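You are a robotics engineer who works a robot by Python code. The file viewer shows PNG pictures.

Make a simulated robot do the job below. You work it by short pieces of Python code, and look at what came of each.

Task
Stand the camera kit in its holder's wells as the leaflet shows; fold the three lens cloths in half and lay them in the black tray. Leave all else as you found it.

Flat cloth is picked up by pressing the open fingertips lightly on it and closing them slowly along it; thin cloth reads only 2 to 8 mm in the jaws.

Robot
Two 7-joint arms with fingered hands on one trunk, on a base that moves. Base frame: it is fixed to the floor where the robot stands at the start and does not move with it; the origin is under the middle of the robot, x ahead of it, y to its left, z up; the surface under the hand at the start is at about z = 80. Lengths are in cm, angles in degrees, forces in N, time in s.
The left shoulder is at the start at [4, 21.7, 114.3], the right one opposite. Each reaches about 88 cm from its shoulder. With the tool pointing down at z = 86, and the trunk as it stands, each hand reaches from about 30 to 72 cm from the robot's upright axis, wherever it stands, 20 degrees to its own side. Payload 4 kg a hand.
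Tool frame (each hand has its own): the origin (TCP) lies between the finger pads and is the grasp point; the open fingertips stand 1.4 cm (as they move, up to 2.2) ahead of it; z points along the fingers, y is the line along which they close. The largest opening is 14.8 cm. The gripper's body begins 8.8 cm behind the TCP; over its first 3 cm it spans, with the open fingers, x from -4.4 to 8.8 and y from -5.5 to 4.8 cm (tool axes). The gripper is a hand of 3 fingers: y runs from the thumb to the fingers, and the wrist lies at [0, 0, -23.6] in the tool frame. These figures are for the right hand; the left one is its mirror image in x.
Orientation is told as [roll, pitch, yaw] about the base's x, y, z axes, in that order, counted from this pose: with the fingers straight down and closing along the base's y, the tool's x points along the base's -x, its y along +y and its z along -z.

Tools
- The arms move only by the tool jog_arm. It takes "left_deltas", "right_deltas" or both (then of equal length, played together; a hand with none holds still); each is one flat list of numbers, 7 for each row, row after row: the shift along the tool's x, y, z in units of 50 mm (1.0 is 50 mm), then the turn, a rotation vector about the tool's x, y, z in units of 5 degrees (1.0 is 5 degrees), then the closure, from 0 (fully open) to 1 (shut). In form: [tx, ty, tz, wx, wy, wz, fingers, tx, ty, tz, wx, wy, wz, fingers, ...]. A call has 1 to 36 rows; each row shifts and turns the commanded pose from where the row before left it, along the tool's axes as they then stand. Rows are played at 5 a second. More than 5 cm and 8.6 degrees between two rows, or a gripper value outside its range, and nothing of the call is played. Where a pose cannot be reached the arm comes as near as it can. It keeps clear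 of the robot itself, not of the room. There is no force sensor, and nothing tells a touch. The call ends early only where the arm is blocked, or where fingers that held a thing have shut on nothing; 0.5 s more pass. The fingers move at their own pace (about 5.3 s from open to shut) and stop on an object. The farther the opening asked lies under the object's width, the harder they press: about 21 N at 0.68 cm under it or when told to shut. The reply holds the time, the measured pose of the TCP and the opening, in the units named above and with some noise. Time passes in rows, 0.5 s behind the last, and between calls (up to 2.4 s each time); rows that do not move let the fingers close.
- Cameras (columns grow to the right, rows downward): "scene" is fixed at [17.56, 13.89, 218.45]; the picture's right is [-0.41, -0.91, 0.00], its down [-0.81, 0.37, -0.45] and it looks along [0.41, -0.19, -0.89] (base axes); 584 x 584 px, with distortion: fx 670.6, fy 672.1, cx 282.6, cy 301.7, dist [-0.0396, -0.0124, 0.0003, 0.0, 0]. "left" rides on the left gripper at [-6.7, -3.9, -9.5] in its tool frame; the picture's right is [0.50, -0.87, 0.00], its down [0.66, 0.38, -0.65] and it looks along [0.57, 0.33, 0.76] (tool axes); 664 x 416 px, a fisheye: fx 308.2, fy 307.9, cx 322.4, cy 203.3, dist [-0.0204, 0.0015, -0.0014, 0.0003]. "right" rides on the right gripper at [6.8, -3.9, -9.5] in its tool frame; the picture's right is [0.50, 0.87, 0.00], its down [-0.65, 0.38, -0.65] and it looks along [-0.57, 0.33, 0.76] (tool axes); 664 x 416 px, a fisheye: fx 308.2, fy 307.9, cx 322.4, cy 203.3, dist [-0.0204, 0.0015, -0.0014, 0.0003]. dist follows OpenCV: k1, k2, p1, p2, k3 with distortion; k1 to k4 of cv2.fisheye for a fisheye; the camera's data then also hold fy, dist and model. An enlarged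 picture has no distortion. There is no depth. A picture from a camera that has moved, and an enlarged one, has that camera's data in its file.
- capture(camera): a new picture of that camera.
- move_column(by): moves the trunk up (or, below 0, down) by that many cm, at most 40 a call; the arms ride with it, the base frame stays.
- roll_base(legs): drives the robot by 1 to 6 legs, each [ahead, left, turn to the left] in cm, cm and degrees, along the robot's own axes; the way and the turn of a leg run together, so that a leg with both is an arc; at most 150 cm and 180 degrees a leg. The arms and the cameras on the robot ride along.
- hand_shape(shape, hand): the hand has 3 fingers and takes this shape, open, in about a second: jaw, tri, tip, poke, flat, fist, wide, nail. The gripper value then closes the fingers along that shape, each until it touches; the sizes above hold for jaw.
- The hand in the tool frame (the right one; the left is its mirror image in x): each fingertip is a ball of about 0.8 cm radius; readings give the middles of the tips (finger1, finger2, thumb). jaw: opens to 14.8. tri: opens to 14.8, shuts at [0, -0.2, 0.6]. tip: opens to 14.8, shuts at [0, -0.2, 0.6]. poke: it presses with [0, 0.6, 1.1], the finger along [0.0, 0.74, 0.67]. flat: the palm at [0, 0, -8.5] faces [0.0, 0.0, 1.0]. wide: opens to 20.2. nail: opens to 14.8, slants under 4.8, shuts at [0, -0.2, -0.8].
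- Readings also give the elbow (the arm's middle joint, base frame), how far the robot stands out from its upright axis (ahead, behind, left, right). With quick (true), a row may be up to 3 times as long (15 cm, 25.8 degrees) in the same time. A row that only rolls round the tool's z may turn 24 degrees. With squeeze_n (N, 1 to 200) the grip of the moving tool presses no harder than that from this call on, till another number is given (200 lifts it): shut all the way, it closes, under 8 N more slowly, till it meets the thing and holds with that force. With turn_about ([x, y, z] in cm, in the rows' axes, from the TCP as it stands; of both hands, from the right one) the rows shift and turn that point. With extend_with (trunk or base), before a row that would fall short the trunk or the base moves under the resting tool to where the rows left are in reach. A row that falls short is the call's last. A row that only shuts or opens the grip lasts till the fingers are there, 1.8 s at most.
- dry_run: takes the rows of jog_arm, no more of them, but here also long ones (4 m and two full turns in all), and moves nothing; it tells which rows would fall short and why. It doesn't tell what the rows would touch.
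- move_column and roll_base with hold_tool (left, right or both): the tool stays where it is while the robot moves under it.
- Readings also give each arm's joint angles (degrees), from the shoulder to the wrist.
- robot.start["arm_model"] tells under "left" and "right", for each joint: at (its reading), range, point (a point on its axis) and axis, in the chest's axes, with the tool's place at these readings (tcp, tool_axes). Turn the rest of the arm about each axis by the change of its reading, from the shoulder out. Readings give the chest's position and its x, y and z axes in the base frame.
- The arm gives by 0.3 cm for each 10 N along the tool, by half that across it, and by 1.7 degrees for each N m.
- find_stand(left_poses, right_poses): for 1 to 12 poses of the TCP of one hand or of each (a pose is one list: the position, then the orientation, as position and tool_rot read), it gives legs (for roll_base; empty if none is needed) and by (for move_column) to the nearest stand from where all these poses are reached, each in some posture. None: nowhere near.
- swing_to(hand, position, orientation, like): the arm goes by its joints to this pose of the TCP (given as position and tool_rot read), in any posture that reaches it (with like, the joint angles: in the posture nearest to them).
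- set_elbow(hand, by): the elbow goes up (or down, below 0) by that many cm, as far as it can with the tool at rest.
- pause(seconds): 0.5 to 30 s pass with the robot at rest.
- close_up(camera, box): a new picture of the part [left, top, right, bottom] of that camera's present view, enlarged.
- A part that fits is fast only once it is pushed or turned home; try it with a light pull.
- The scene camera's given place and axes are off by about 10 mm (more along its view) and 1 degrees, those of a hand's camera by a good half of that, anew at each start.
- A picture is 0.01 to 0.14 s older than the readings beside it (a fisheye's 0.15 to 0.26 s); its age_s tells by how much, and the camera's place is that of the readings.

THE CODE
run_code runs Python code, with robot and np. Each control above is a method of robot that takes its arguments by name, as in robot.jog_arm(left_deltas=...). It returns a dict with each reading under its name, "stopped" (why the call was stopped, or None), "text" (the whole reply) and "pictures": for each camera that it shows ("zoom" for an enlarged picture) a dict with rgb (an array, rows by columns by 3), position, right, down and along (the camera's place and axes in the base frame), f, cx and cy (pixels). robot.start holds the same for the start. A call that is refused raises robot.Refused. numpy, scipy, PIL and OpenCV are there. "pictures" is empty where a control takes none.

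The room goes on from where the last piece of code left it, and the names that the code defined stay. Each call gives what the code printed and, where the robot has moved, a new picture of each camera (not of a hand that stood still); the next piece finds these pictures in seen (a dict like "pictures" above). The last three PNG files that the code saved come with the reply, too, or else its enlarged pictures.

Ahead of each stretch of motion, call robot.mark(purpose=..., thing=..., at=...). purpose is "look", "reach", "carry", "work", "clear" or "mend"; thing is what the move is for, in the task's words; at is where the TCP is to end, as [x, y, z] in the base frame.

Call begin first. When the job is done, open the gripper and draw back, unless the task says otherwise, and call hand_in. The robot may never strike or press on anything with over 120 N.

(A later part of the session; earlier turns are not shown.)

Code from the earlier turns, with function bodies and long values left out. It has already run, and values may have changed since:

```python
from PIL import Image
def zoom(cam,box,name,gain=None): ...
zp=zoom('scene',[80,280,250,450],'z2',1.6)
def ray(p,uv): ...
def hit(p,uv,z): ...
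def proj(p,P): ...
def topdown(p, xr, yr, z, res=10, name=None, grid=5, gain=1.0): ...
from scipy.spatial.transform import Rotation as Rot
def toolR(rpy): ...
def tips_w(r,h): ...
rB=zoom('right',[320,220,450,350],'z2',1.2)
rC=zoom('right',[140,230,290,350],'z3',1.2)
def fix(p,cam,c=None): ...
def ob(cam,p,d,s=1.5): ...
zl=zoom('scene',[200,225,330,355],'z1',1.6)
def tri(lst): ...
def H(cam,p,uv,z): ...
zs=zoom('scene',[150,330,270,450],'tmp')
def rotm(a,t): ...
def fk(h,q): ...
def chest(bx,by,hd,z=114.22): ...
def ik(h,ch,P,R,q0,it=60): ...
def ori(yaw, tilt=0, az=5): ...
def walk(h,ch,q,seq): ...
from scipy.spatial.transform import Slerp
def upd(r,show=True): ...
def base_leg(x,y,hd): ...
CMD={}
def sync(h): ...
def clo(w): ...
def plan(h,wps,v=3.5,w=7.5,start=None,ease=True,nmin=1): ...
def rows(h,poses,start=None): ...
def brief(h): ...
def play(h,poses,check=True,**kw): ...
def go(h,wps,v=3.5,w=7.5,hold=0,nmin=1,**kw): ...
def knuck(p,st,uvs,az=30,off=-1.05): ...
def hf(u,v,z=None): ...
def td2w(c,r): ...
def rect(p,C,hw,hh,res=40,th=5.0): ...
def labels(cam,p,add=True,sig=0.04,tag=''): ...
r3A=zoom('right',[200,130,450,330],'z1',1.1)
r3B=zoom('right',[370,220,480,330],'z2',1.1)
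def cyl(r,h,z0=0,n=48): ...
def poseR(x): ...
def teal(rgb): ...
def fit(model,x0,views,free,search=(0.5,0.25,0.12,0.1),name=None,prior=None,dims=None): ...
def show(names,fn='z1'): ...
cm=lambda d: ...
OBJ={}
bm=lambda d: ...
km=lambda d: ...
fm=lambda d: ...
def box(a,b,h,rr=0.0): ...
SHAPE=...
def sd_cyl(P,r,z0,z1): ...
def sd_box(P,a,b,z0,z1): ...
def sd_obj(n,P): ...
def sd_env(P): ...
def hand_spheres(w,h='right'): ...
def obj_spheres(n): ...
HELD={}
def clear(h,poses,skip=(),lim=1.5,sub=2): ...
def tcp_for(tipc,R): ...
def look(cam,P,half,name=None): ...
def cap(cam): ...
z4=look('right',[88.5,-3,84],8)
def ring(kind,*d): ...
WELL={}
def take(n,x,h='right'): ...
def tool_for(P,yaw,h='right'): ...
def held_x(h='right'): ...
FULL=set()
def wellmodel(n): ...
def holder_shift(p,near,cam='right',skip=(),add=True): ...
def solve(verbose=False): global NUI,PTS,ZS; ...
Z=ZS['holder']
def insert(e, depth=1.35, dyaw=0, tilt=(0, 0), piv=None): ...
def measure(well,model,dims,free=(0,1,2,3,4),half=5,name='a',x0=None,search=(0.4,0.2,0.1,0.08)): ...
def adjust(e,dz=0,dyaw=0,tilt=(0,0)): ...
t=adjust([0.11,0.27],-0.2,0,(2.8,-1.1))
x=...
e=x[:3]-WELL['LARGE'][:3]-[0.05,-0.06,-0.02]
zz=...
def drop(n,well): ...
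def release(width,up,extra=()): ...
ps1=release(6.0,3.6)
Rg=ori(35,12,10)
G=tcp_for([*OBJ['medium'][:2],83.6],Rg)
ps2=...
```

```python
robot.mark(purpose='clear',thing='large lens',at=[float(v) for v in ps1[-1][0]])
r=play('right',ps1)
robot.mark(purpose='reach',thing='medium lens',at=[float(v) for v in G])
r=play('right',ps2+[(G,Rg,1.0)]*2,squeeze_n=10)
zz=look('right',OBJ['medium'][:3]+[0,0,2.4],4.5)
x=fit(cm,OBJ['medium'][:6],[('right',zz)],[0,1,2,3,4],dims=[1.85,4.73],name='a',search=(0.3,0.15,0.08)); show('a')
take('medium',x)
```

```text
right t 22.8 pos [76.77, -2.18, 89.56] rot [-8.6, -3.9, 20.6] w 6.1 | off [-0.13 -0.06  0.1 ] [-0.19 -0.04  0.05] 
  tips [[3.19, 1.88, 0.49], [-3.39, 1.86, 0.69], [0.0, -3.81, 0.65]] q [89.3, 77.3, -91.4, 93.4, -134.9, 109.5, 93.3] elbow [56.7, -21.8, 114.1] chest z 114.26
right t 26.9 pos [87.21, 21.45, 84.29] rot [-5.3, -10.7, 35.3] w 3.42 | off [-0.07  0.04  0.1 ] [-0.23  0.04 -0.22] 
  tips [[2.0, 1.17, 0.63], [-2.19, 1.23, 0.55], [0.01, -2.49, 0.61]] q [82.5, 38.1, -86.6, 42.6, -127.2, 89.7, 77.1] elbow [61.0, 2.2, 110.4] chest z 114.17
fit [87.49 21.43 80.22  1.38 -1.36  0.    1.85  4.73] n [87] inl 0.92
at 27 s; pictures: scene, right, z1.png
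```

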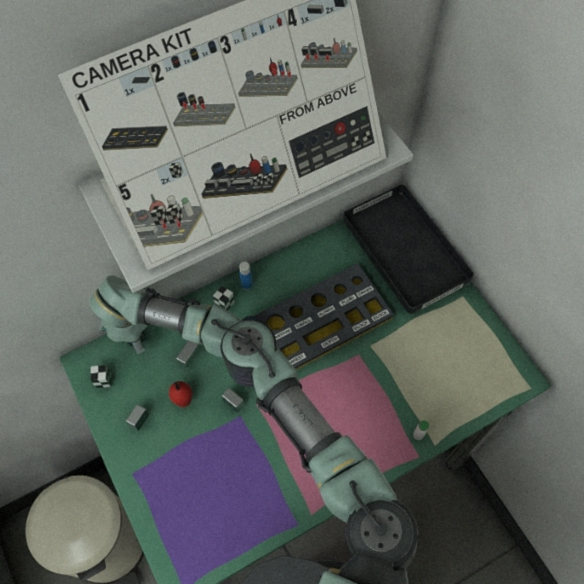

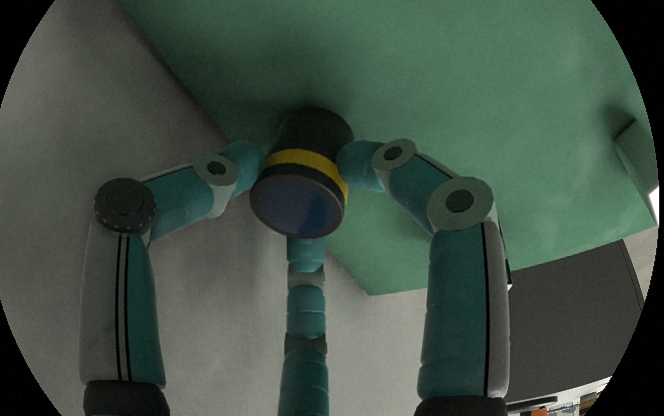

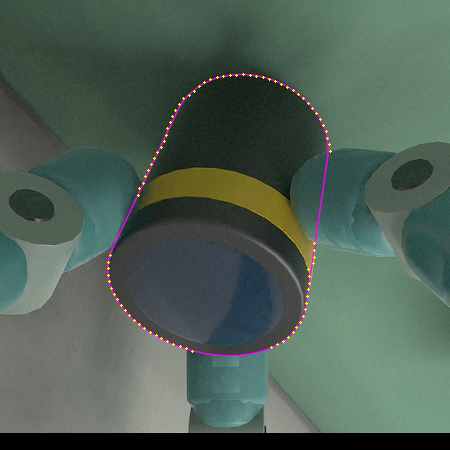

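```python
x[3:5]*=0.5; take('medium',x)
def carry_plan(well,yaw,vias,hover=0.7,lift=3.0,v=3.2,back=(-0.3,0),appr=(0,0,2.8)):
    P,R=tool_for([*WELL[well][:2],Z+hover],yaw); P=P-OFF; P0=CMD['right'][0]
    wps=[(P0+[back[0],back[1],lift],None,None)]
    for i,vv in enumerate(vias): wps.append((np.array(vv,float),R if i==len(vias)-1 else Slerp([0,1],Rot.from_matrix([CMD['right'][1],R]))((i+1)/len(vias)).as_matrix(),None))
    wps+=[(P+appr,R,None),(P,R,None)]
    ps=plan('right',wps,v=v); ps+=[ps[-1]]*2
    return ps
OFF=np.array([-0.13,0.0,0.11])
ps=carry_plan('MEDIUM',-25,[(84,11,91.8),(78.3,-5.5,92.3)],appr=(0,-0.1,4.2))
c=clear('right',ps,lim=2.5)
```

```text
clearance {'table/load': (0.91, 'load', 0), 'holder/load': (0.65, 'load', 15), 'large/load': (1.24, 'load', 11), 'large': (1.56, 'f150.0', 15)} rows 16
at 27 s; pictures: none, as the robot has not moved
```

```python
robot.mark(purpose='carry',thing='medium lens',at=[77.3,-8.2,85])
r=play('right',ps)
x,e,zz=measure('MEDIUM',cm,[1.85,4.73],half=4.5,search=(0.15,0.1,0.06))
```

```text
right t 30.4 pos [77.12, -8.07, 87.15] rot [-5.6, -9.9, 10.3] w 3.42 | off [-0.15 -0.02  0.13] [-0.1  -0.18 -0.05] 
  tips [[2.16, 1.11, 0.63], [-2.08, 1.16, 0.49], [0.01, -2.49, 0.61]] q [83.9, 86.7, -90.4, 96.7, -131.1, 95.9, 105.4] elbow [53.2, -26.8, 113.7] chest z 114.17
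lM(-0.03,0.01)  lW1(-0.03,0.02)  SMALL(-0.04,0.04)  WRIST1(0.00,-0.01)
holder shift [-0.01  0.03 -0.04] n 4
fit [ 77.39  -8.25  83.11   0.59  -3.18 -25.05   1.85   4.73] n [82] inl 0.99
expected [ 77.32  -8.23  83.08  -0.1   -0.18 -25.05]
bottom - well [ 0.08 -0.07  0.8 ] tilt [ 0.59 -3.18] yaw -25.052345968723465
at 30 s; pictures: scene, right, z1.png
```

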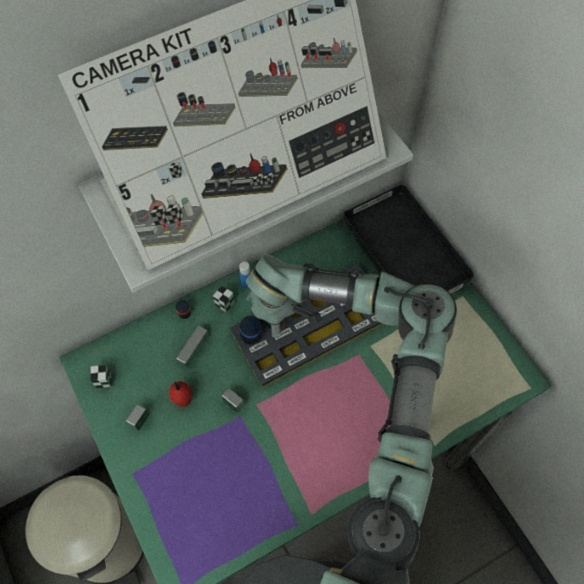

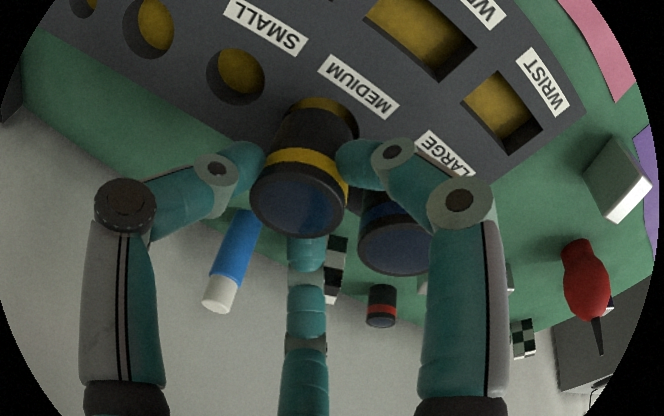

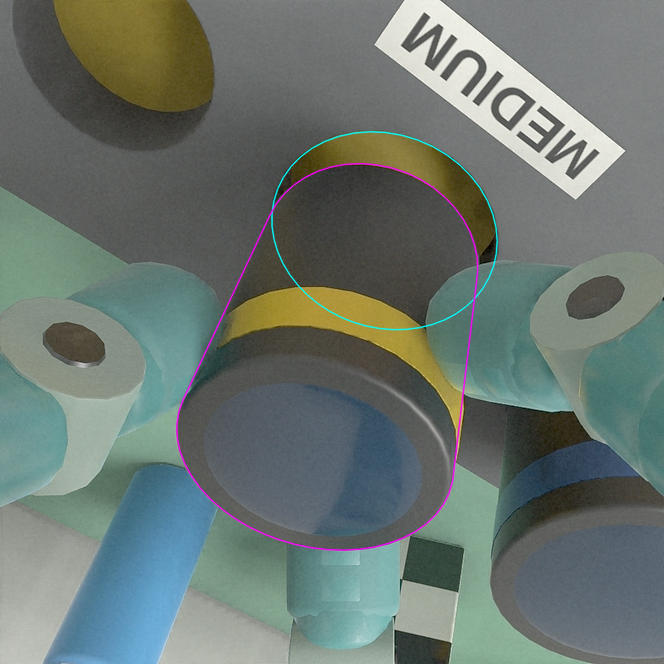

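```python
def insert(e,depth=1.33,dyaw=0,tilt=(0,0)):
    zs=[max(e[2]-0.45,0),max(e[2]-0.2,0),e[2]+0.1,e[2]+0.55,e[2]+1.0,e[2]+depth]
    return [adjust(e,-dz,dyaw,tilt) for dz in zs]
r=play('right',insert([0.07,-0.06,0.78],tilt=(0.2,-2.0)))
zz=look('right',held_x()[:3]+[0,0,2.4],4.5,'z1'); print(held_x())
```

```text
right t 32.0 pos [77.23, -8.04, 85.06] rot [-5.2, -7.9, 10.2] w 3.42 | off [-0.11 -0.06  0.15] [ 0.13 -0.14 -0.09] 
  tips [[2.16, 1.11, 0.63], [-2.08, 1.16, 0.49], [0.01, -2.49, 0.61]] q [81.5, 85.2, -91.2, 93.6, -128.5, 93.0, 105.3] elbow [53.8, -26.1, 113.3] chest z 114.17
[ 77.36  -8.22  81.01   0.62  -1.14 -25.1 ]
at 32 s; pictures: scene, right, z1.png
```

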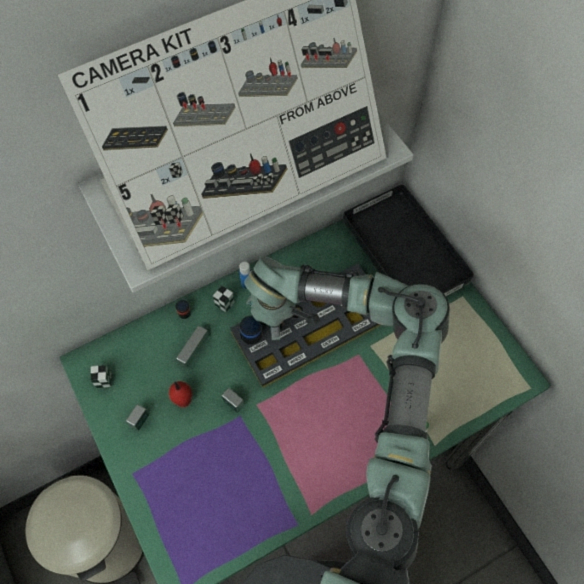

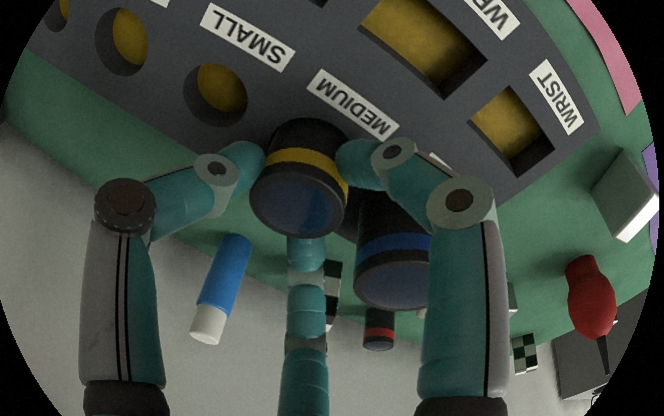

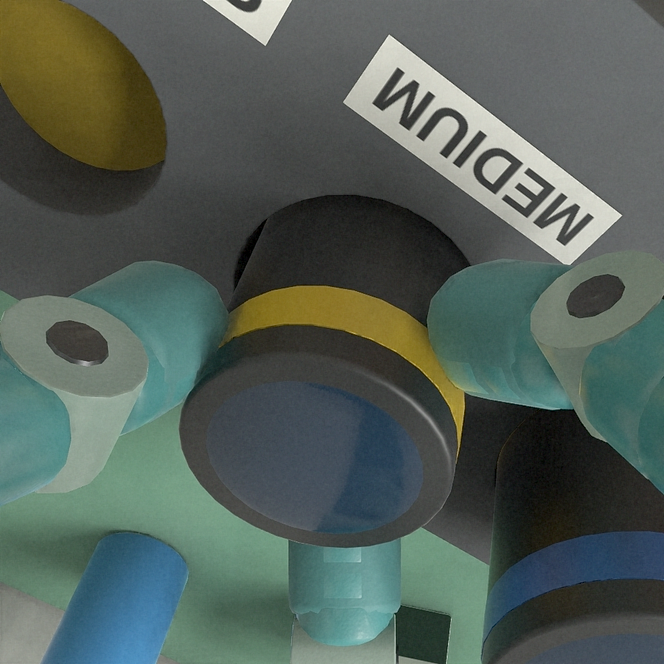

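```python
drop('medium','MEDIUM')
ps1=release(5.0,4.3)
Rg=ori(35,11.5,8); G=tcp_for([*OBJ['small'][:2],83.0],Rg)-[-0.08,0,0.1]
ps2=plan('right',[(ps1[-1][0]+[1.8,2.5,0.9],None,None),(G+[-1.5,-2.5,5.0],Rg,clo(5)),(G+[-0.2,0,2.4],Rg,clo(4.8)),(G,Rg,clo(4.4))],v=3.3,start=ps1[-1])
c=clear('right',ps1+ps2,lim=2.5)
def grab(n,ps1,ps2,prev,thing,model,dims,sq=10,half=4.5,free=(0,1,2,3,4),nclose=2):
    if ps1:
        robot.mark(purpose='clear',thing=prev,at=[float(v) for v in ps1[-1][0]]); play('right',ps1)
    G,Rg,_=ps2[-1]
    robot.mark(purpose='reach',thing=thing,at=[float(v) for v in G])
    play('right',ps2+[(G,Rg,1.0)]*nclose,squeeze_n=sq)
    hh=SHAPE[n][-1] if SHAPE[n][0]!='b' else 8
    zz=look('right',OBJ[n][:3]+[0,0,hh/2],half)
    x=fit(model,OBJ[n][:6],[('right',zz)],list(free),dims=dims,name='a',search=(0.4,0.2,0.1,0.08)); show('a')
    take(n,x); return x,zz
if min(v[0] for v in c.values())>0.35:
    x,zz=grab('small',ps1,ps2,'medium lens','small lens',cm,[1.45,3.75],sq=8,half=4)
```

```text
clearance {'backwall': (1.82, 'f270.2', 11), 'table': (1.35, 'f30.0', 11), 'holder': (0.59, 'f30.0', 0), 'large': (1.02, 'f30.0', 5), 'medium': (0.35, 'f270.0', 1), 'small': (0.51, 'f30.0', 11), 'depth': (0.37, 'f30.1', 11)} rows 12
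at 32 s; pictures: none, as the robot has not moved
```

```python
ps1=release(5.2,4.3)
Rg=ori(22,11,8); G=tcp_for([*OBJ['small'][:2],83.05],Rg)-[-0.08,0,0.1]
ps2=plan('right',[(ps1[-1][0]+[1.8,2.5,0.9],None,None),(G+[-1.5,-2.5,5.0],Rg,clo(5)),(G+[-0.2,0,2.4],Rg,clo(4.8)),(G,Rg,clo(4.3))],v=3.3,start=ps1[-1])
c=clear('right',ps1+ps2,lim=2.5)
if min(v[0] for v in c.values())>0.35:
    x,zz=grab('small',ps1,ps2,'medium lens','small lens',cm,[1.45,3.75],sq=8,half=4)
```

```text
clearance {'backwall': (0.78, 'f150.2', 11), 'table': (1.46, 'f30.0', 11), 'holder': (0.57, 'f30.0', 0), 'large': (1.02, 'f30.0', 4), 'medium': (0.45, 'f270.0', 1), 'small': (0.47, 'f30.0', 11), 'depth': (1.01, 'f30.1', 11), 'block1': (2.37, 'f270.1', 11)} rows 12
right t 34.2 pos [77.24, -8.01, 89.28] rot [-5.3, -7.8, 10.2] w 5.15 | off [-0.1  -0.03  0.07] [ 0.02 -0.06 -0.1 ] 
  tips [[2.99, 1.71, 0.58], [-2.9, 1.75, 0.62], [0.06, -3.35, 0.69]] q [85.6, 85.9, -87.9, 94.5, -131.7, 102.7, 99.9] elbow [53.6, -26.4, 113.9] chest z 114.17
right t 37.6 pos [88.84, 9.09, 83.66] rot [-2.7, -10.8, 22.2] w 2.56 | off [-0.05 -0.05  0.12] [ 0.04 -0.12 -0.05] 
  tips [[1.86, 1.14, 0.56], [-1.82, 0.94, 0.62], [0.05, -2.04, 0.61]] q [80.6, 53.5, -86.5, 52.1, -123.9, 87.8, 84.6] elbow [61.2, -7.7, 110.5] chest z 114.19
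fit [88.94  9.19 80.28  3.13 -3.92  0.    1.45  3.75] n [74] inl 0.97
at 38 s; pictures: scene, right, z1.png
```

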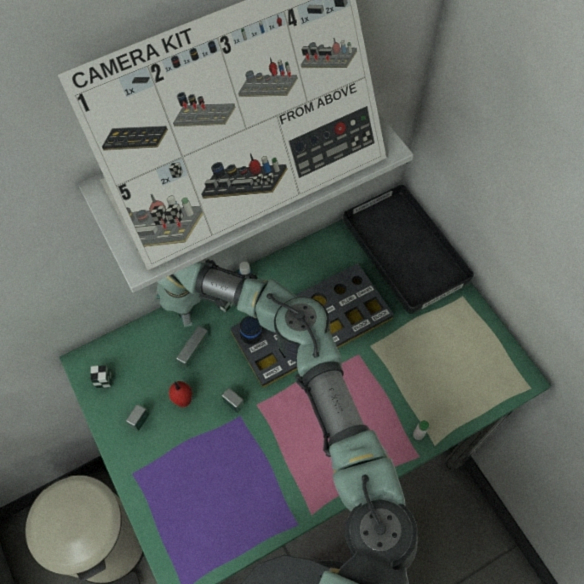

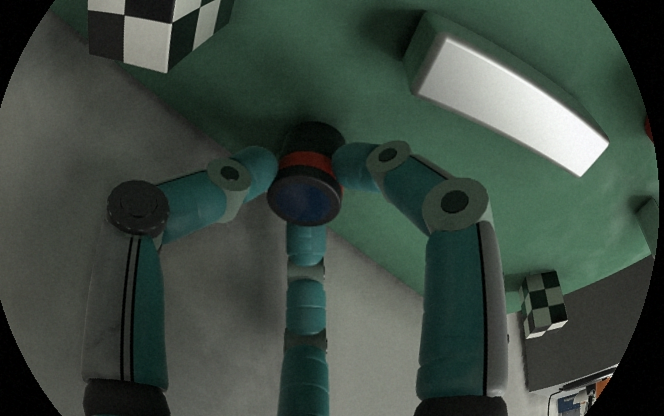

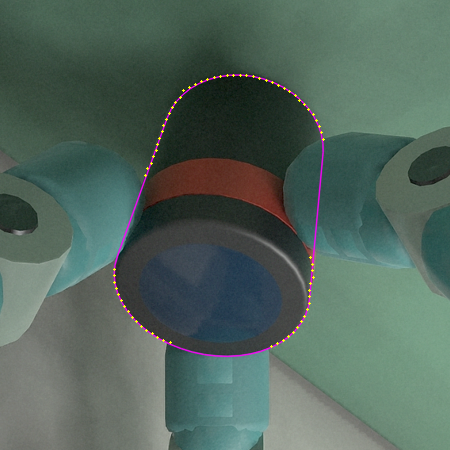

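```python
x[3:5]-=[1.0,-1.0]; take('small',x)
ps=carry_plan('SMALL',-15,[(86,3.5,90.2),(79.8,-10.3,90.6)],appr=(0,-0.1,3.8),lift=3.5)
c=clear('right',ps,lim=2.5)
if min(v[0] for v in c.values())>0.5:
    robot.mark(purpose='carry',thing='small lens',at=[77.7,-13.4,84.5])
    r=play('right',ps)
    x,e,zz=measure('SMALL',cm,[1.45,3.75],half=4,search=(0.15,0.1,0.06))
```

```text
clearance {'backwall': (0.94, 'f150.2', 0), 'table/load': (0.91, 'load', 0), 'holder/load': (0.65, 'load', 13), 'holder': (2.24, 'f30.0', 11), 'large/load': (2.45, 'load', 6), 'large': (2.47, 'f30.0', 6), 'medium/load': (1.56, 'load', 8), 'medium': (1.68, 'f30.0', 13), 'depth': (1.76, 'f30.1', 0), 'block1/load': (2.04, 'load', 3)} rows 14
right t 40.6 pos [77.88, -13.47, 86.47] rot [-3.6, -7.4, 7.2] w 2.62 | off [-0.09 -0.1   0.14] [-0.01 -0.11 -0.14] 
  tips [[1.86, 1.14, 0.56], [-1.66, 0.96, 0.65], [-0.11, -1.95, 0.47]] q [83.0, 90.3, -90.9, 89.3, -125.1, 93.1, 98.0] elbow [51.7, -28.5, 113.9] chest z 114.19
lM(-0.09,-0.18)  lS(-0.09,-0.12)  lW1(-0.01,-0.23)  lW2(-0.02,-0.15)  BLOWER(-0.13,-0.05)  FLUID(-0.13,0.03)  WRIST1(-0.01,-0.26)  WRIST2(-0.02,-0.19)
holder shift [-0.03 -0.08 -0.15] n 8
fit [ 77.79 -13.56  83.2    0.33  -3.74 -15.14   1.45   3.75] n [69] inl 1.00
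expected [ 77.81 -13.48  83.09  -0.01  -0.11 -15.14]
bottom - well [ 0.06 -0.11  0.99] tilt [ 0.33 -3.74] yaw -15.140943769664705
at 41 s; pictures: scene, right, z1.png
```

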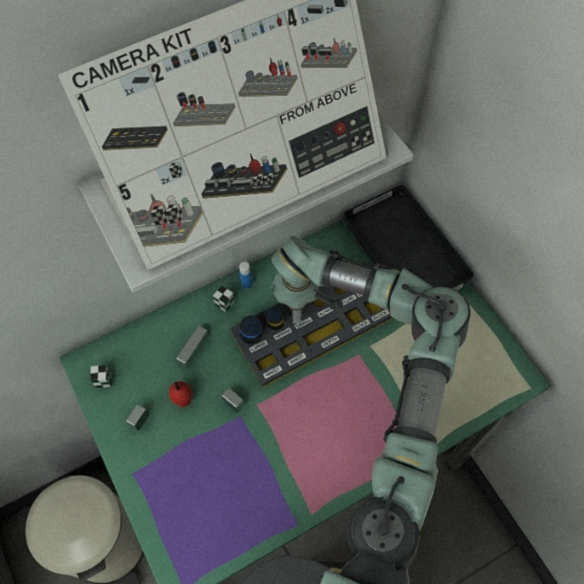

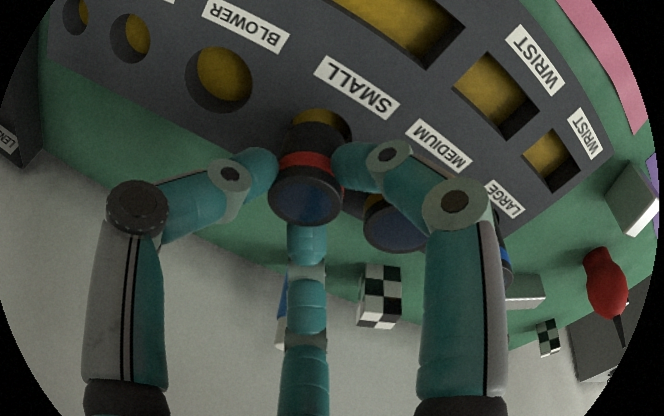

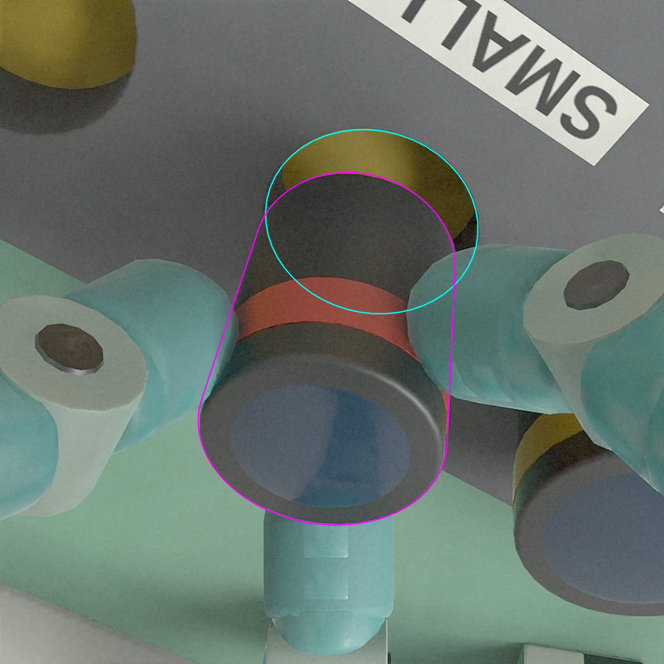

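```python
r=play('right',insert([0.06,-0.10,0.95],depth=1.3,tilt=(0.0,-2.6)))
zz=look('right',held_x()[:3]+[0,0,2],4,'z1'); print(held_x())
```

```text
right t 42.2 pos [77.91, -13.27, 84.4] rot [-3.2, -4.7, 7.1] w 2.66 | off [-0.15  0.    0.33] [ 0.04  0.02 -0.2 ] 
  tips [[1.86, 1.14, 0.56], [-1.66, 0.96, 0.65], [-0.11, -1.95, 0.47]] q [80.6, 88.0, -91.9, 85.2, -121.7, 91.1, 96.8] elbow [52.7, -27.5, 113.5] chest z 114.2
[ 77.67 -13.36  81.14   0.39  -1.01 -15.21]
at 42 s; pictures: scene, right, z1.png
```

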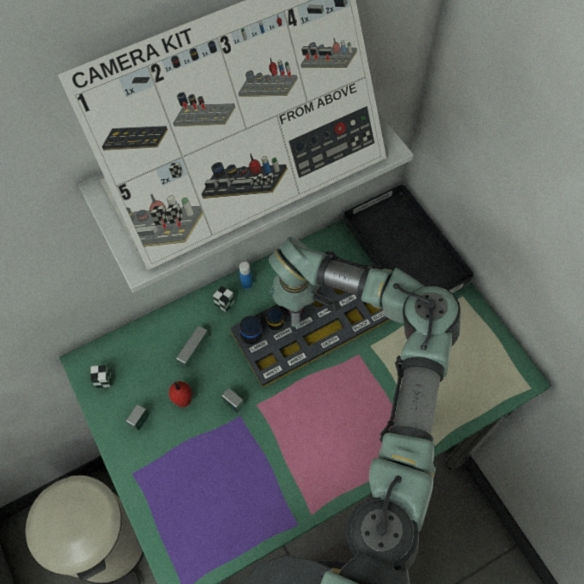

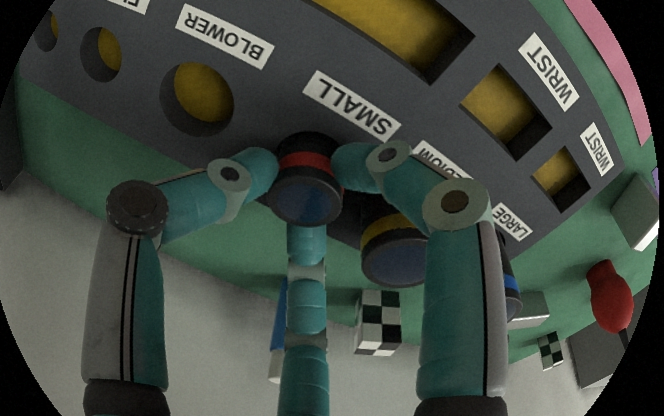

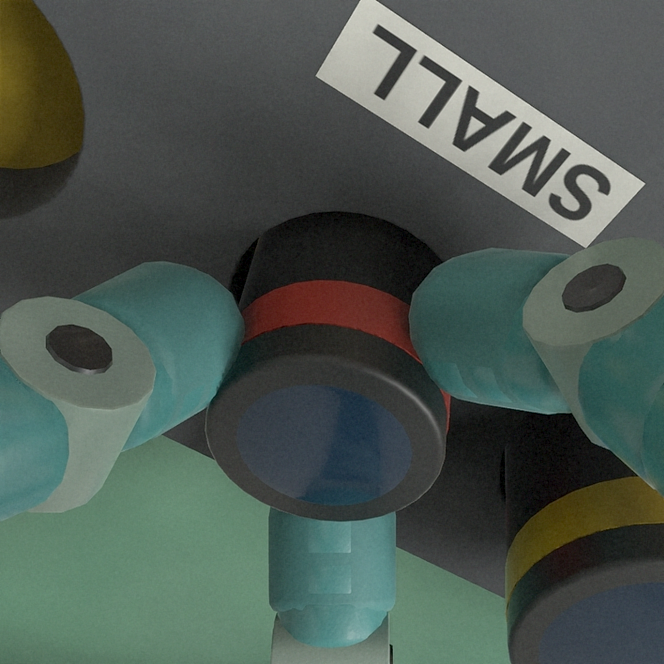

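```python
def blm(d):
    # d: base r, bulb r, bulb centre height, bulb half height
    P=[cyl(d[0],0,0,24)[:24]]
    for t in np.radians(np.arange(-75,90,15)): P.append(cyl(d[1]*np.cos(t),0,d[2]+d[3]*np.sin(t),24)[:24])
    return np.vstack(P)
OBJ['blower']=fit(blm,[69.88,16.55,80.1,0,0,0],[('scene',zp),('right',rB),('scene',zs)],[0,1,6,7,8,9],dims=[1.65,2.35,4.8,3.0],name='a',search=(0.4,0.2,0.1,0.08)); show('a')
drop('small','SMALL')
ps1=release(4.2,4.8)
Rg=ori(8,0); G=tcp_for([*OBJ['blower'][:2],80.1+OBJ['blower'][8]-0.15],Rg)-[-0.1,0,0.1]
ps2=plan('right',[(ps1[-1][0]+[-0.8,3,1.0],None,clo(5)),(G+[1.0,-5,4.8],Rg,clo(7)),(G+[0,-0.1,3.4],Rg,clo(7)),(G,Rg,clo(6.3))],v=3.3,start=ps1[-1])
c=clear('right',ps1+ps2,lim=2.5)
```

```text
fit [69.81 16.57 80.1   0.    0.    0.    1.67  2.38  4.14  3.21] n [120, 107, 119] inl 0.90
clearance {'table': (2.24, 'f30.0', 0), 'holder': (-0.01, 'f30.0', 0), 'large': (1.5, 'f270.0', 8), 'medium': (1.61, 'f30.0', 1), 'small': (0.26, 'f30.0', 1), 'blower': (0.61, 'f30.0', 15)} rows 16
at 42 s; pictures: z1.png
```

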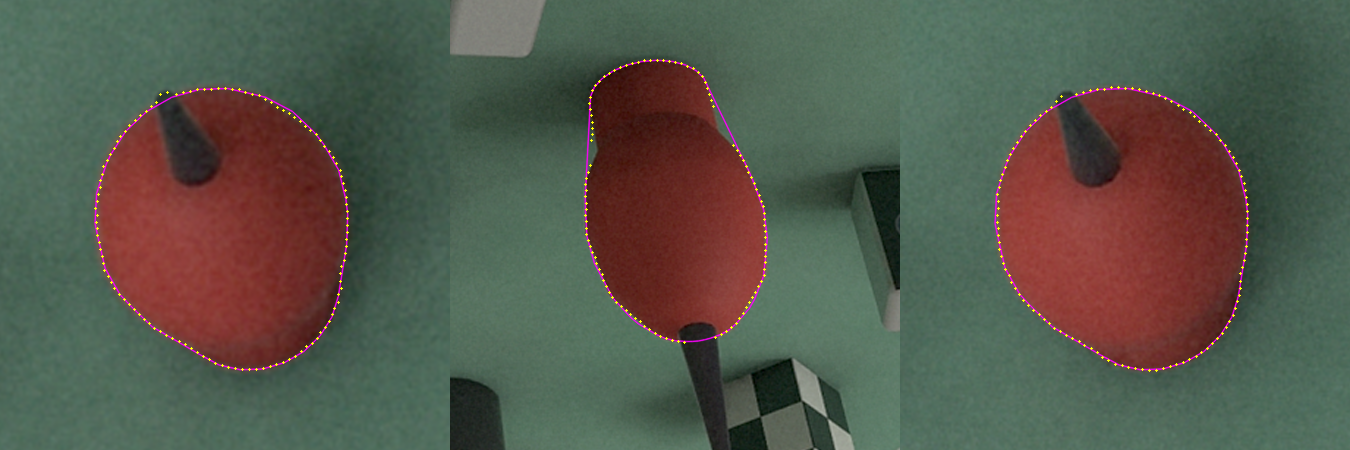

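```python
def release(width,up,dz=0):
    P0,Rr,c=CMD['right']; cw=clo(width); P0=P0+[0,0,dz]
    ps=[(P0,Rr,cw)]; ps+=plan('right',[(P0+[0,0,up],None,cw)],v=2.2,start=ps[0],ease=False)
    return ps
ps1=release(4.4,4.6,0.25)
G=G+[0,0,0.1]
ps2=plan('right',[(ps1[-1][0]+[-0.8,3,1.0],None,clo(5)),(G+[1.0,-5,4.8],Rg,clo(7)),(G+[0,-0.1,3.4],Rg,clo(7)),(G,Rg,clo(6.3))],v=3.3,start=ps1[-1])
BD=list(OBJ['blower'][6:])
x,zz=grab('blower',ps1,ps2,'small lens','blower',blm,BD,sq=7,half=6)
```

```text
right t 43.6 pos [77.99, -13.3, 88.98] rot [-3.1, -4.6, 7.2] w 4.38 | off [-0.07 -0.03  0.06] [ 0.13  0.13 -0.09] 
  tips [[2.59, 1.54, 0.63], [-2.6, 1.53, 0.6], [0.02, -3.0, 0.67]] q [84.7, 88.9, -87.5, 86.1, -126.9, 102.3, 91.2] elbow [52.3, -27.9, 114.1] chest z 114.19
right t 47.9 pos [69.84, 16.59, 84.81] rot [-0.3, -0.2, 7.8] w 4.51 | off [-0.07  0.02  0.12] [-0.27 -0.24 -0.2 ] 
  tips [[2.5, 1.51, 0.47], [-2.52, 1.42, 0.52], [-0.04, -2.96, 0.43]] q [81.4, 57.4, -87.5, 93.2, -127.7, 103.3, 128.4] elbow [60.9, -10.1, 111.1] chest z 114.22
fit [69.95 16.67 79.98 -0.07  0.28  0.    1.67  2.38  4.14  3.21] n [93] inl 0.77
at 48 s; pictures: scene, right, z1.png
```

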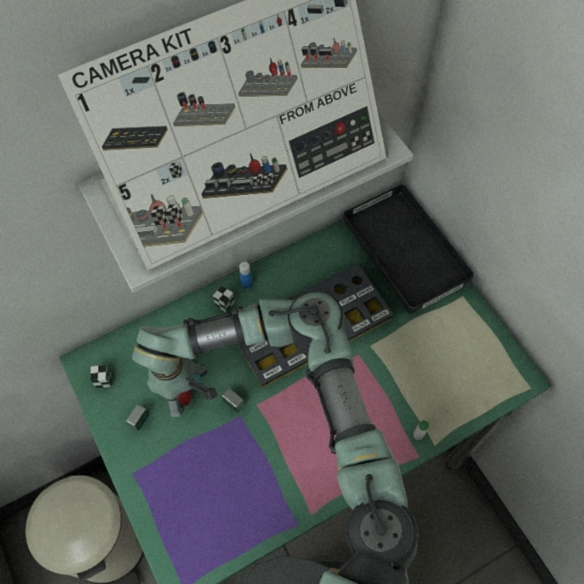

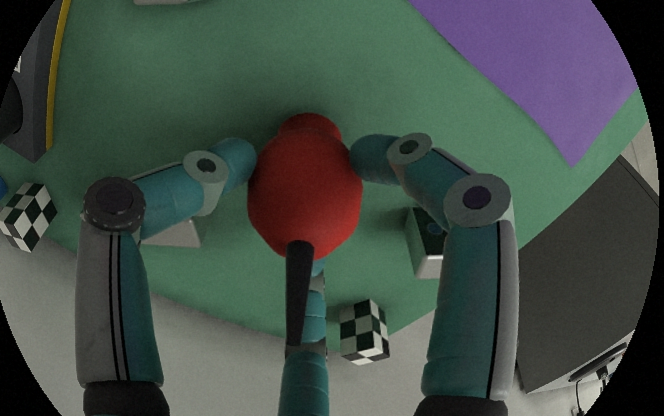

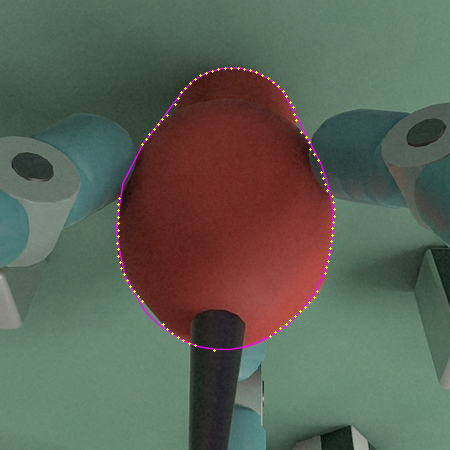

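```python
x=fit(blm,[69.9,16.6,80.12,0,0,0],[('right',zz)],[0,1,3,4],dims=BD,search=(0.2,0.1,0.08)); take('blower',x)
ps=carry_plan('BLOWER',-3,[(70,7,90.3),(71,-8,90.5),(75.5,-18,90)],appr=(-0.2,-0.1,1.6),lift=3.5,back=(0,-0.5))
c=clear('right',ps,lim=2.5)
if min(v[0] for v in c.values())>0.5:
    robot.mark(purpose='carry',thing='blower',at=[78.2,-19.2,85.6])
    r=play('right',ps)
    x,e,zz=measure('BLOWER',blm,BD,half=5.5,search=(0.15,0.1,0.06))
```

```text
fit [69.91 16.66 80.12  0.54 -0.67  0.    1.67  2.38  4.14  3.21] n [87] inl 0.74
clearance {'table/load': (0.82, 'load', 0), 'holder/load': (0.65, 'load', 17), 'large/load': (2.44, 'load', 7), 'large': (2.43, 'f150.0', 8), 'small/load': (1.72, 'load', 12), 'wristA/load': (1.94, 'load', 4)} rows 18
right t 51.8 pos [78.31, -19.26, 87.79] rot [-0.9, 0.4, 4.7] w 4.35 | off [-0.07 -0.08  0.15] [-0.15 -0.14 -0.1 ] 
  tips [[2.4, 1.28, 0.52], [-2.36, 1.32, 0.51], [0.0, -2.69, 0.51]] q [83.0, 90.0, -88.4, 73.4, -121.3, 103.0, 79.0] elbow [51.8, -28.4, 114.1] chest z 114.26
lS(-0.03,-0.16)  lB(0.00,-0.04)  lF(0.00,-0.02)  lW1(0.04,-0.12)  lW2(0.03,-0.07)  FLUID(-0.00,-0.01)  SWABS(-0.01,0.02)  WRIST2(0.05,-0.10)
holder shift [ 0.03 -0.03 -0.08] n 8
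fit [ 78.13 -19.37  83.06  -0.34   1.29  -3.1    1.67   2.38   4.14   3.21] n [35] inl 0.86
expected [ 78.34 -19.25  83.1   -0.15  -0.14  -3.1 ]
bottom - well [-0.16 -0.19  0.79] tilt [-0.34  1.29] yaw -3.0974243561415
at 52 s; pictures: scene, right, z1.png
```

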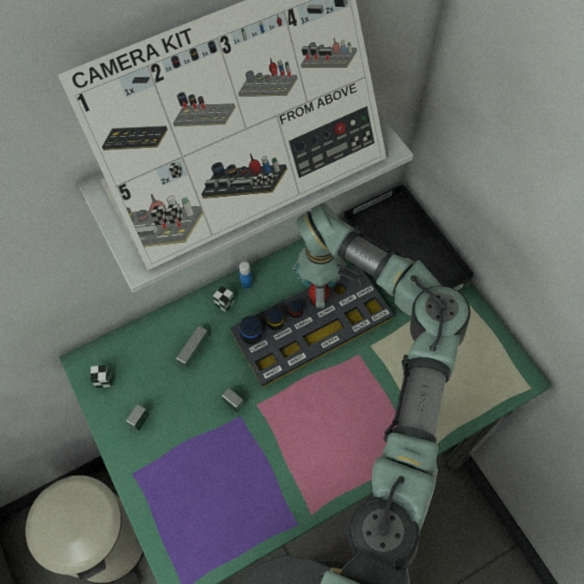

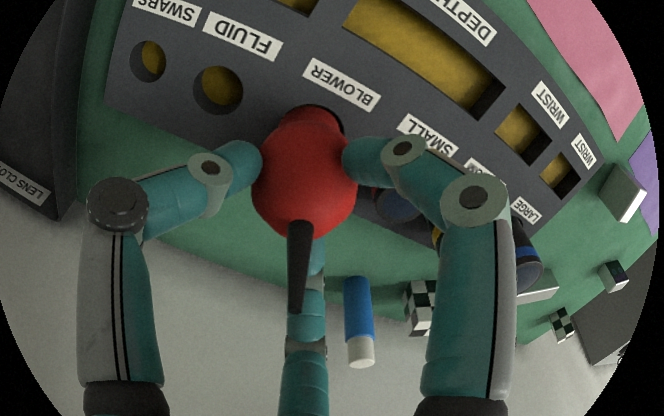

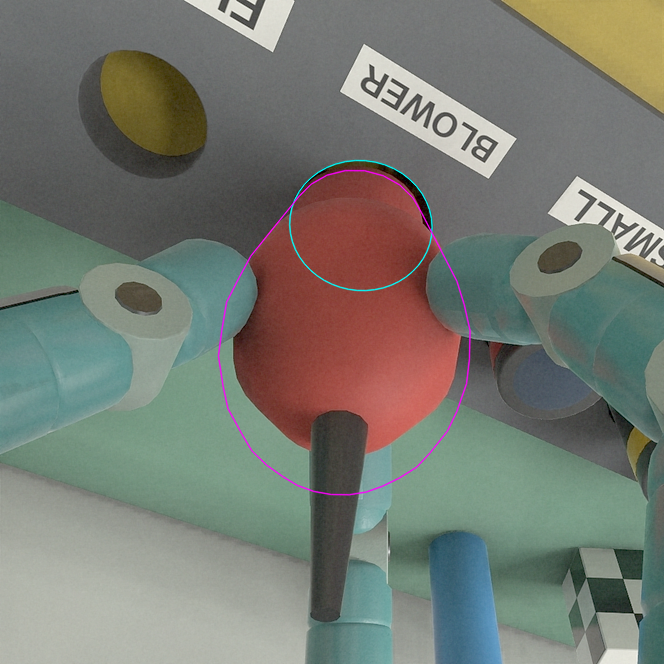

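```python
x=fit(blm,[78.3,-19.25,82.2,0,0,0],[('right',zz)],[0,1,2,3,4],dims=BD,search=(0.4,0.2,0.1,0.06),name='a')
zs_=look('scene',[78.2,-19.2,84],6)
x2=fit(blm,x[:6],[('right',zz),('scene',zs_)],[0,1,2,3,4],dims=BD,search=(0.15,0.1,0.06),name='b'); show('ab','z2')
print(x[:3]-WELL['BLOWER'][:3]-[0.03,-0.03,-0.08])
print('nozzle',proj(fix(zz,'right'),x[:3]+poseR(x)@[0,0,10.8]),proj(fix(zz,'right'),x[:3]+poseR(x)@[0,0,7.3]))
zb=look('right',[78,-19.3,82.3],2.6); Image.fromarray((255*(zb['rgb']/255.)**0.5).astype(np.uint8)).save('z1.png')
```

```text
fit [ 78.24 -19.16  81.84   0.37   3.45   0.     1.67   2.38   4.14   3.21] n [77] inl 0.68
fit [ 78.24 -19.16  81.85   0.34   3.5    0.     1.67   2.38   4.14   3.21] n [79, 61] inl 0.74
[-0.06  0.03 -0.43]
nozzle [[307.53 617.56]] [[333.96 428.29]]
at 52 s; pictures: z2.png, z1.png
```

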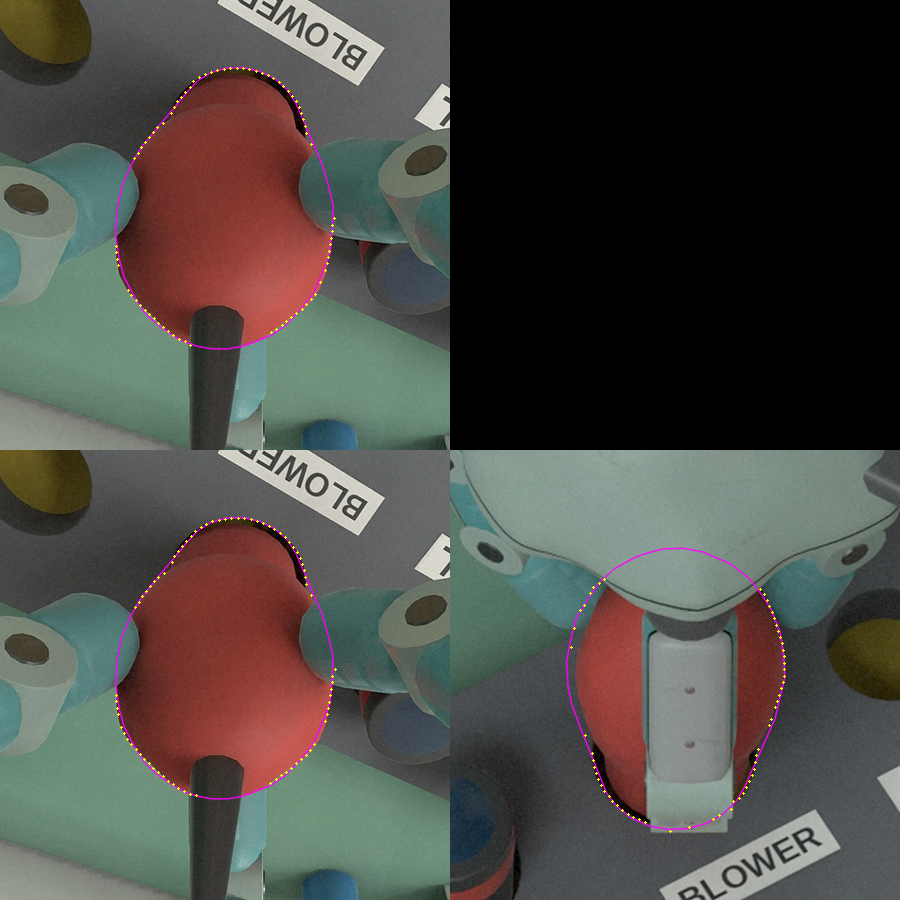

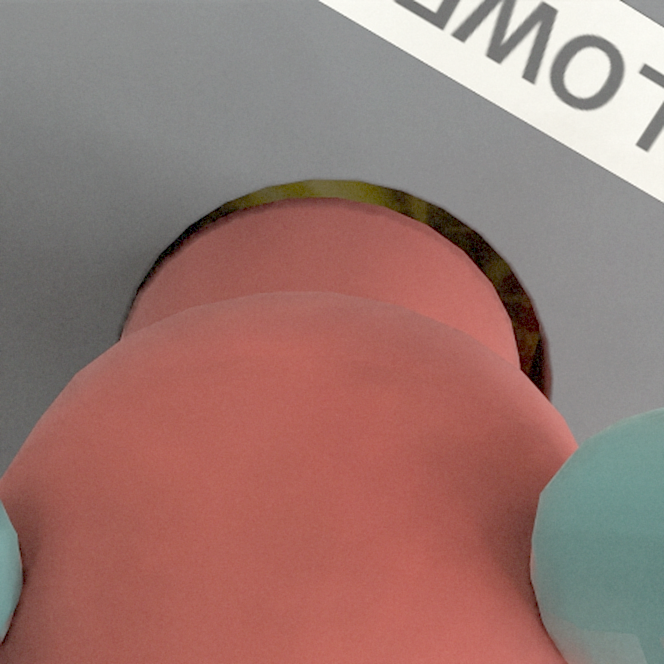

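```python
def redpic(p):
    f=p['rgb'].astype(float)+4; m=np.clip((f[...,0]/f[...,1]-1.35)/0.6,0,1); m*=np.clip((f[...,0]-20)/15,0,1)
    q=dict(p); im=np.repeat((m*200+20)[...,None],3,2).astype(np.uint8); im[teal(p['rgb'])]=(20,90,90); q['rgb']=im; return q
x=fit(blm,[78.3,-19.25,82.2,0,0,0],[('right',redpic(zz)),('right',redpic(zb))],[0,1,2,3,4],dims=BD,search=(0.4,0.2,0.1,0.06),name='a'); show('a','z2')
print(x[:3]-WELL['BLOWER'][:3]-[0.03,-0.03,-0.08])
print('nozzle',proj(fix(zz,'right'),x[:3]+poseR(x)@[0,0,10.8]),proj(fix(zz,'right'),x[:3]+poseR(x)@[0,0,7.3]))
```

```text
fit [ 78.44 -19.19  81.91  -0.2    0.71   0.     1.67   2.38   4.14   3.21] n [69, 38] inl 0.82
[ 0.14 -0.01 -0.37]
nozzle [[323.42 614.92]] [[339.84 427.3 ]]
at 52 s; pictures: z2.png
```

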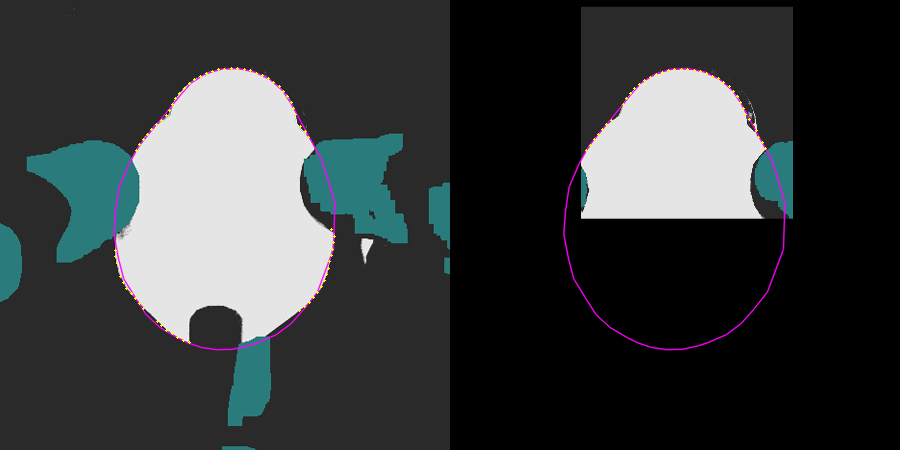

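```python
take('blower',x)
e=[0.11,-0.03,0]
r=play('right',[adjust(e,-dz) for dz in (0.15,0.55,0.95,0.95)])
zz=look('right',held_x()[:3]+[0,0,4],5.5,'z1'); print(held_x())
x=fit(blm,held_x(),[('right',redpic(zz))],[0,1,2,3,4],dims=BD,search=(0.3,0.2,0.1,0.06))
```

```text
right t 53.0 pos [78.14, -19.18, 86.87] rot [-0.9, 0.4, 4.7] w 4.35 | off [-0.13 -0.03  0.18] [-0.15 -0.14 -0.1 ] 
  tips [[2.33, 1.26, 0.39], [-2.39, 1.25, 0.48], [0.0, -2.69, 0.51]] q [81.9, 90.1, -89.1, 73.9, -119.7, 100.6, 80.5] elbow [51.8, -28.4, 114.0] chest z 114.26
[ 78.27 -19.11  80.99  -0.2    0.71  -0.  ]
fit [ 78.6  -18.87  81.16   4.4   -5.27  -0.     1.67   2.38   4.14   3.21] n [76] inl 0.83
at 53 s; pictures: scene, right, z1.png
```

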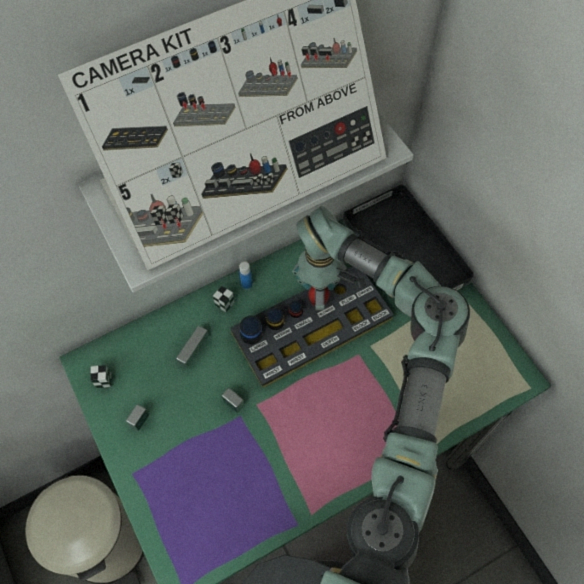

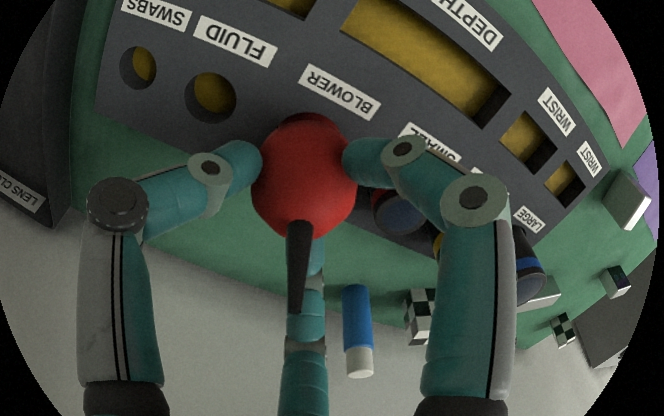

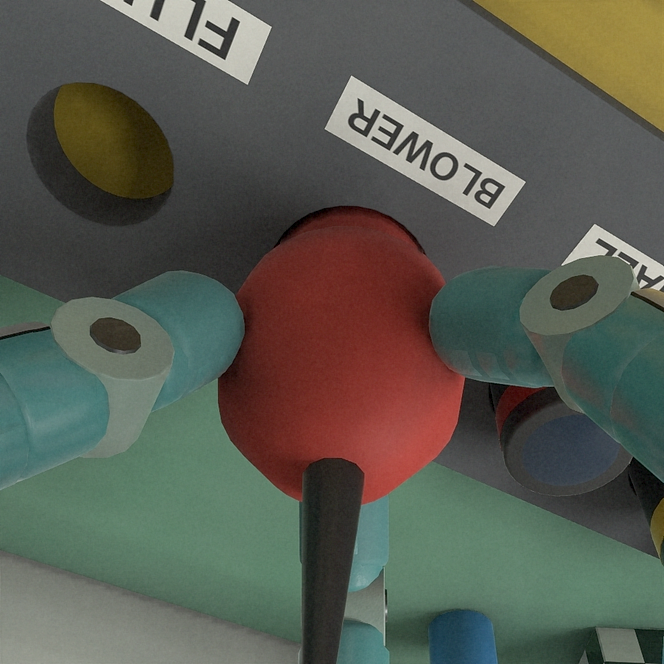

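```python
drop('blower','BLOWER')
def fm(d): return np.vstack([cyl(d[0],d[2]),cyl(d[3],0,d[1]-0.12)[:48],cyl(d[3]-0.12,0,d[1])[:48]])
OBJ['fluid']=fit(fm,[90.0,-6.5,80.12,0,0,0],[('scene',zl),('right',rC),('right',r3A),('right',z4)],[0,1,6,7,9],dims=[1.25,8.5,6.3,1.07],name='a',search=(0.3,0.15,0.08)); show('a','z2')
FD=list(OBJ['fluid'][6:])
ps1=release(6.3,4.0)
Rg=ori(35,10.5,5); G=tcp_for([*OBJ['fluid'][:2],85.5],Rg)-[-0.08,0,0.1]
ps2=plan('right',[(ps1[-1][0]+[2.8,2.6,0.8],None,clo(6)),(G+[-1.6,-1.5,5.0],Rg,clo(5)),(G+[-0.2,0,3.0],Rg,clo(4.6)),(G,Rg,clo(4.0))],v=3.0,start=ps1[-1])
c=clear('right',ps1+ps2,lim=2.5)
```

```text
fit [89.87 -6.49 80.12  0.    0.    0.    1.28  8.49  6.3   1.03] n [113, 113, 117, 111] inl 0.68
clearance {'backwall': (2.04, 'palm', 12), 'fluid': (0.45, 'f150.0', 10), 'blower': (0.7, 'f150.0', 1)} rows 13
at 53 s; pictures: z2.png
```

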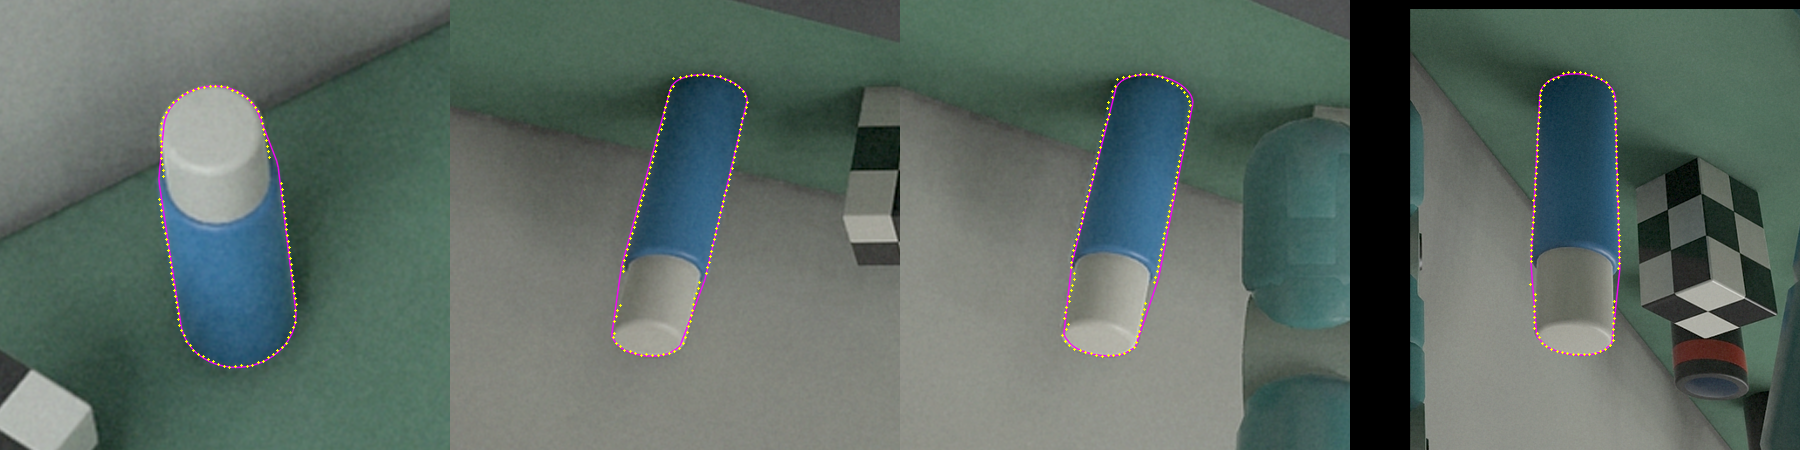

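```python
G=tcp_for([89.9,-6.47,85.35],Rg)-[-0.08,0,0.1]
ps2=plan('right',[(ps1[-1][0]+[2.8,2.6,0.9],None,clo(6)),(G+[-1.2,-1.1,5.6],Rg,clo(5)),(G+[-0.1,0,3.0],Rg,clo(4.6)),(G,Rg,clo(4.0))],v=3.0,start=ps1[-1])
c=clear('right',ps1+ps2,lim=2.5)
FD=[1.25,8.5,6.3,1.05]
x,zz=grab('fluid',ps1,ps2,'blower','fluid bottle',fm,FD,sq=10,half=6)
```

```text
clearance {'backwall': (2.01, 'palm', 12), 'fluid': (0.48, 'f30.0', 12), 'blower': (0.7, 'f150.0', 1)} rows 13
right t 55.0 pos [78.13, -19.23, 90.83] rot [-0.9, 0.4, 4.7] w 6.18 | off [-0.14 -0.08  0.14] [-0.15 -0.14 -0.1 ] 
  tips [[3.37, 2.0, 0.63], [-3.34, 1.88, 0.62], [-0.02, -3.85, 0.62]] q [85.1, 90.5, -84.5, 74.3, -126.8, 111.0, 75.5] elbow [51.6, -28.6, 114.4] chest z 114.26
right t 58.7 pos [89.81, -6.54, 85.95] rot [-5.3, -9.1, 35.5] w 2.13 | off [-0.06 -0.06  0.11] [ 0.01 -0.02  0.08] 
  tips [[1.57, 0.85, 0.6], [-1.59, 0.93, 0.56], [-0.06, -1.82, 0.54]] q [81.5, 68.5, -86.6, 52.7, -119.8, 88.7, 56.3] elbow [59.0, -16.9, 112.1] chest z 114.21
fit [90.01 -6.57 80.23  0.51 -1.98  0.    1.25  8.5   6.3   1.05] n [85] inl 0.91
at 59 s; pictures: scene, right, z1.png
```

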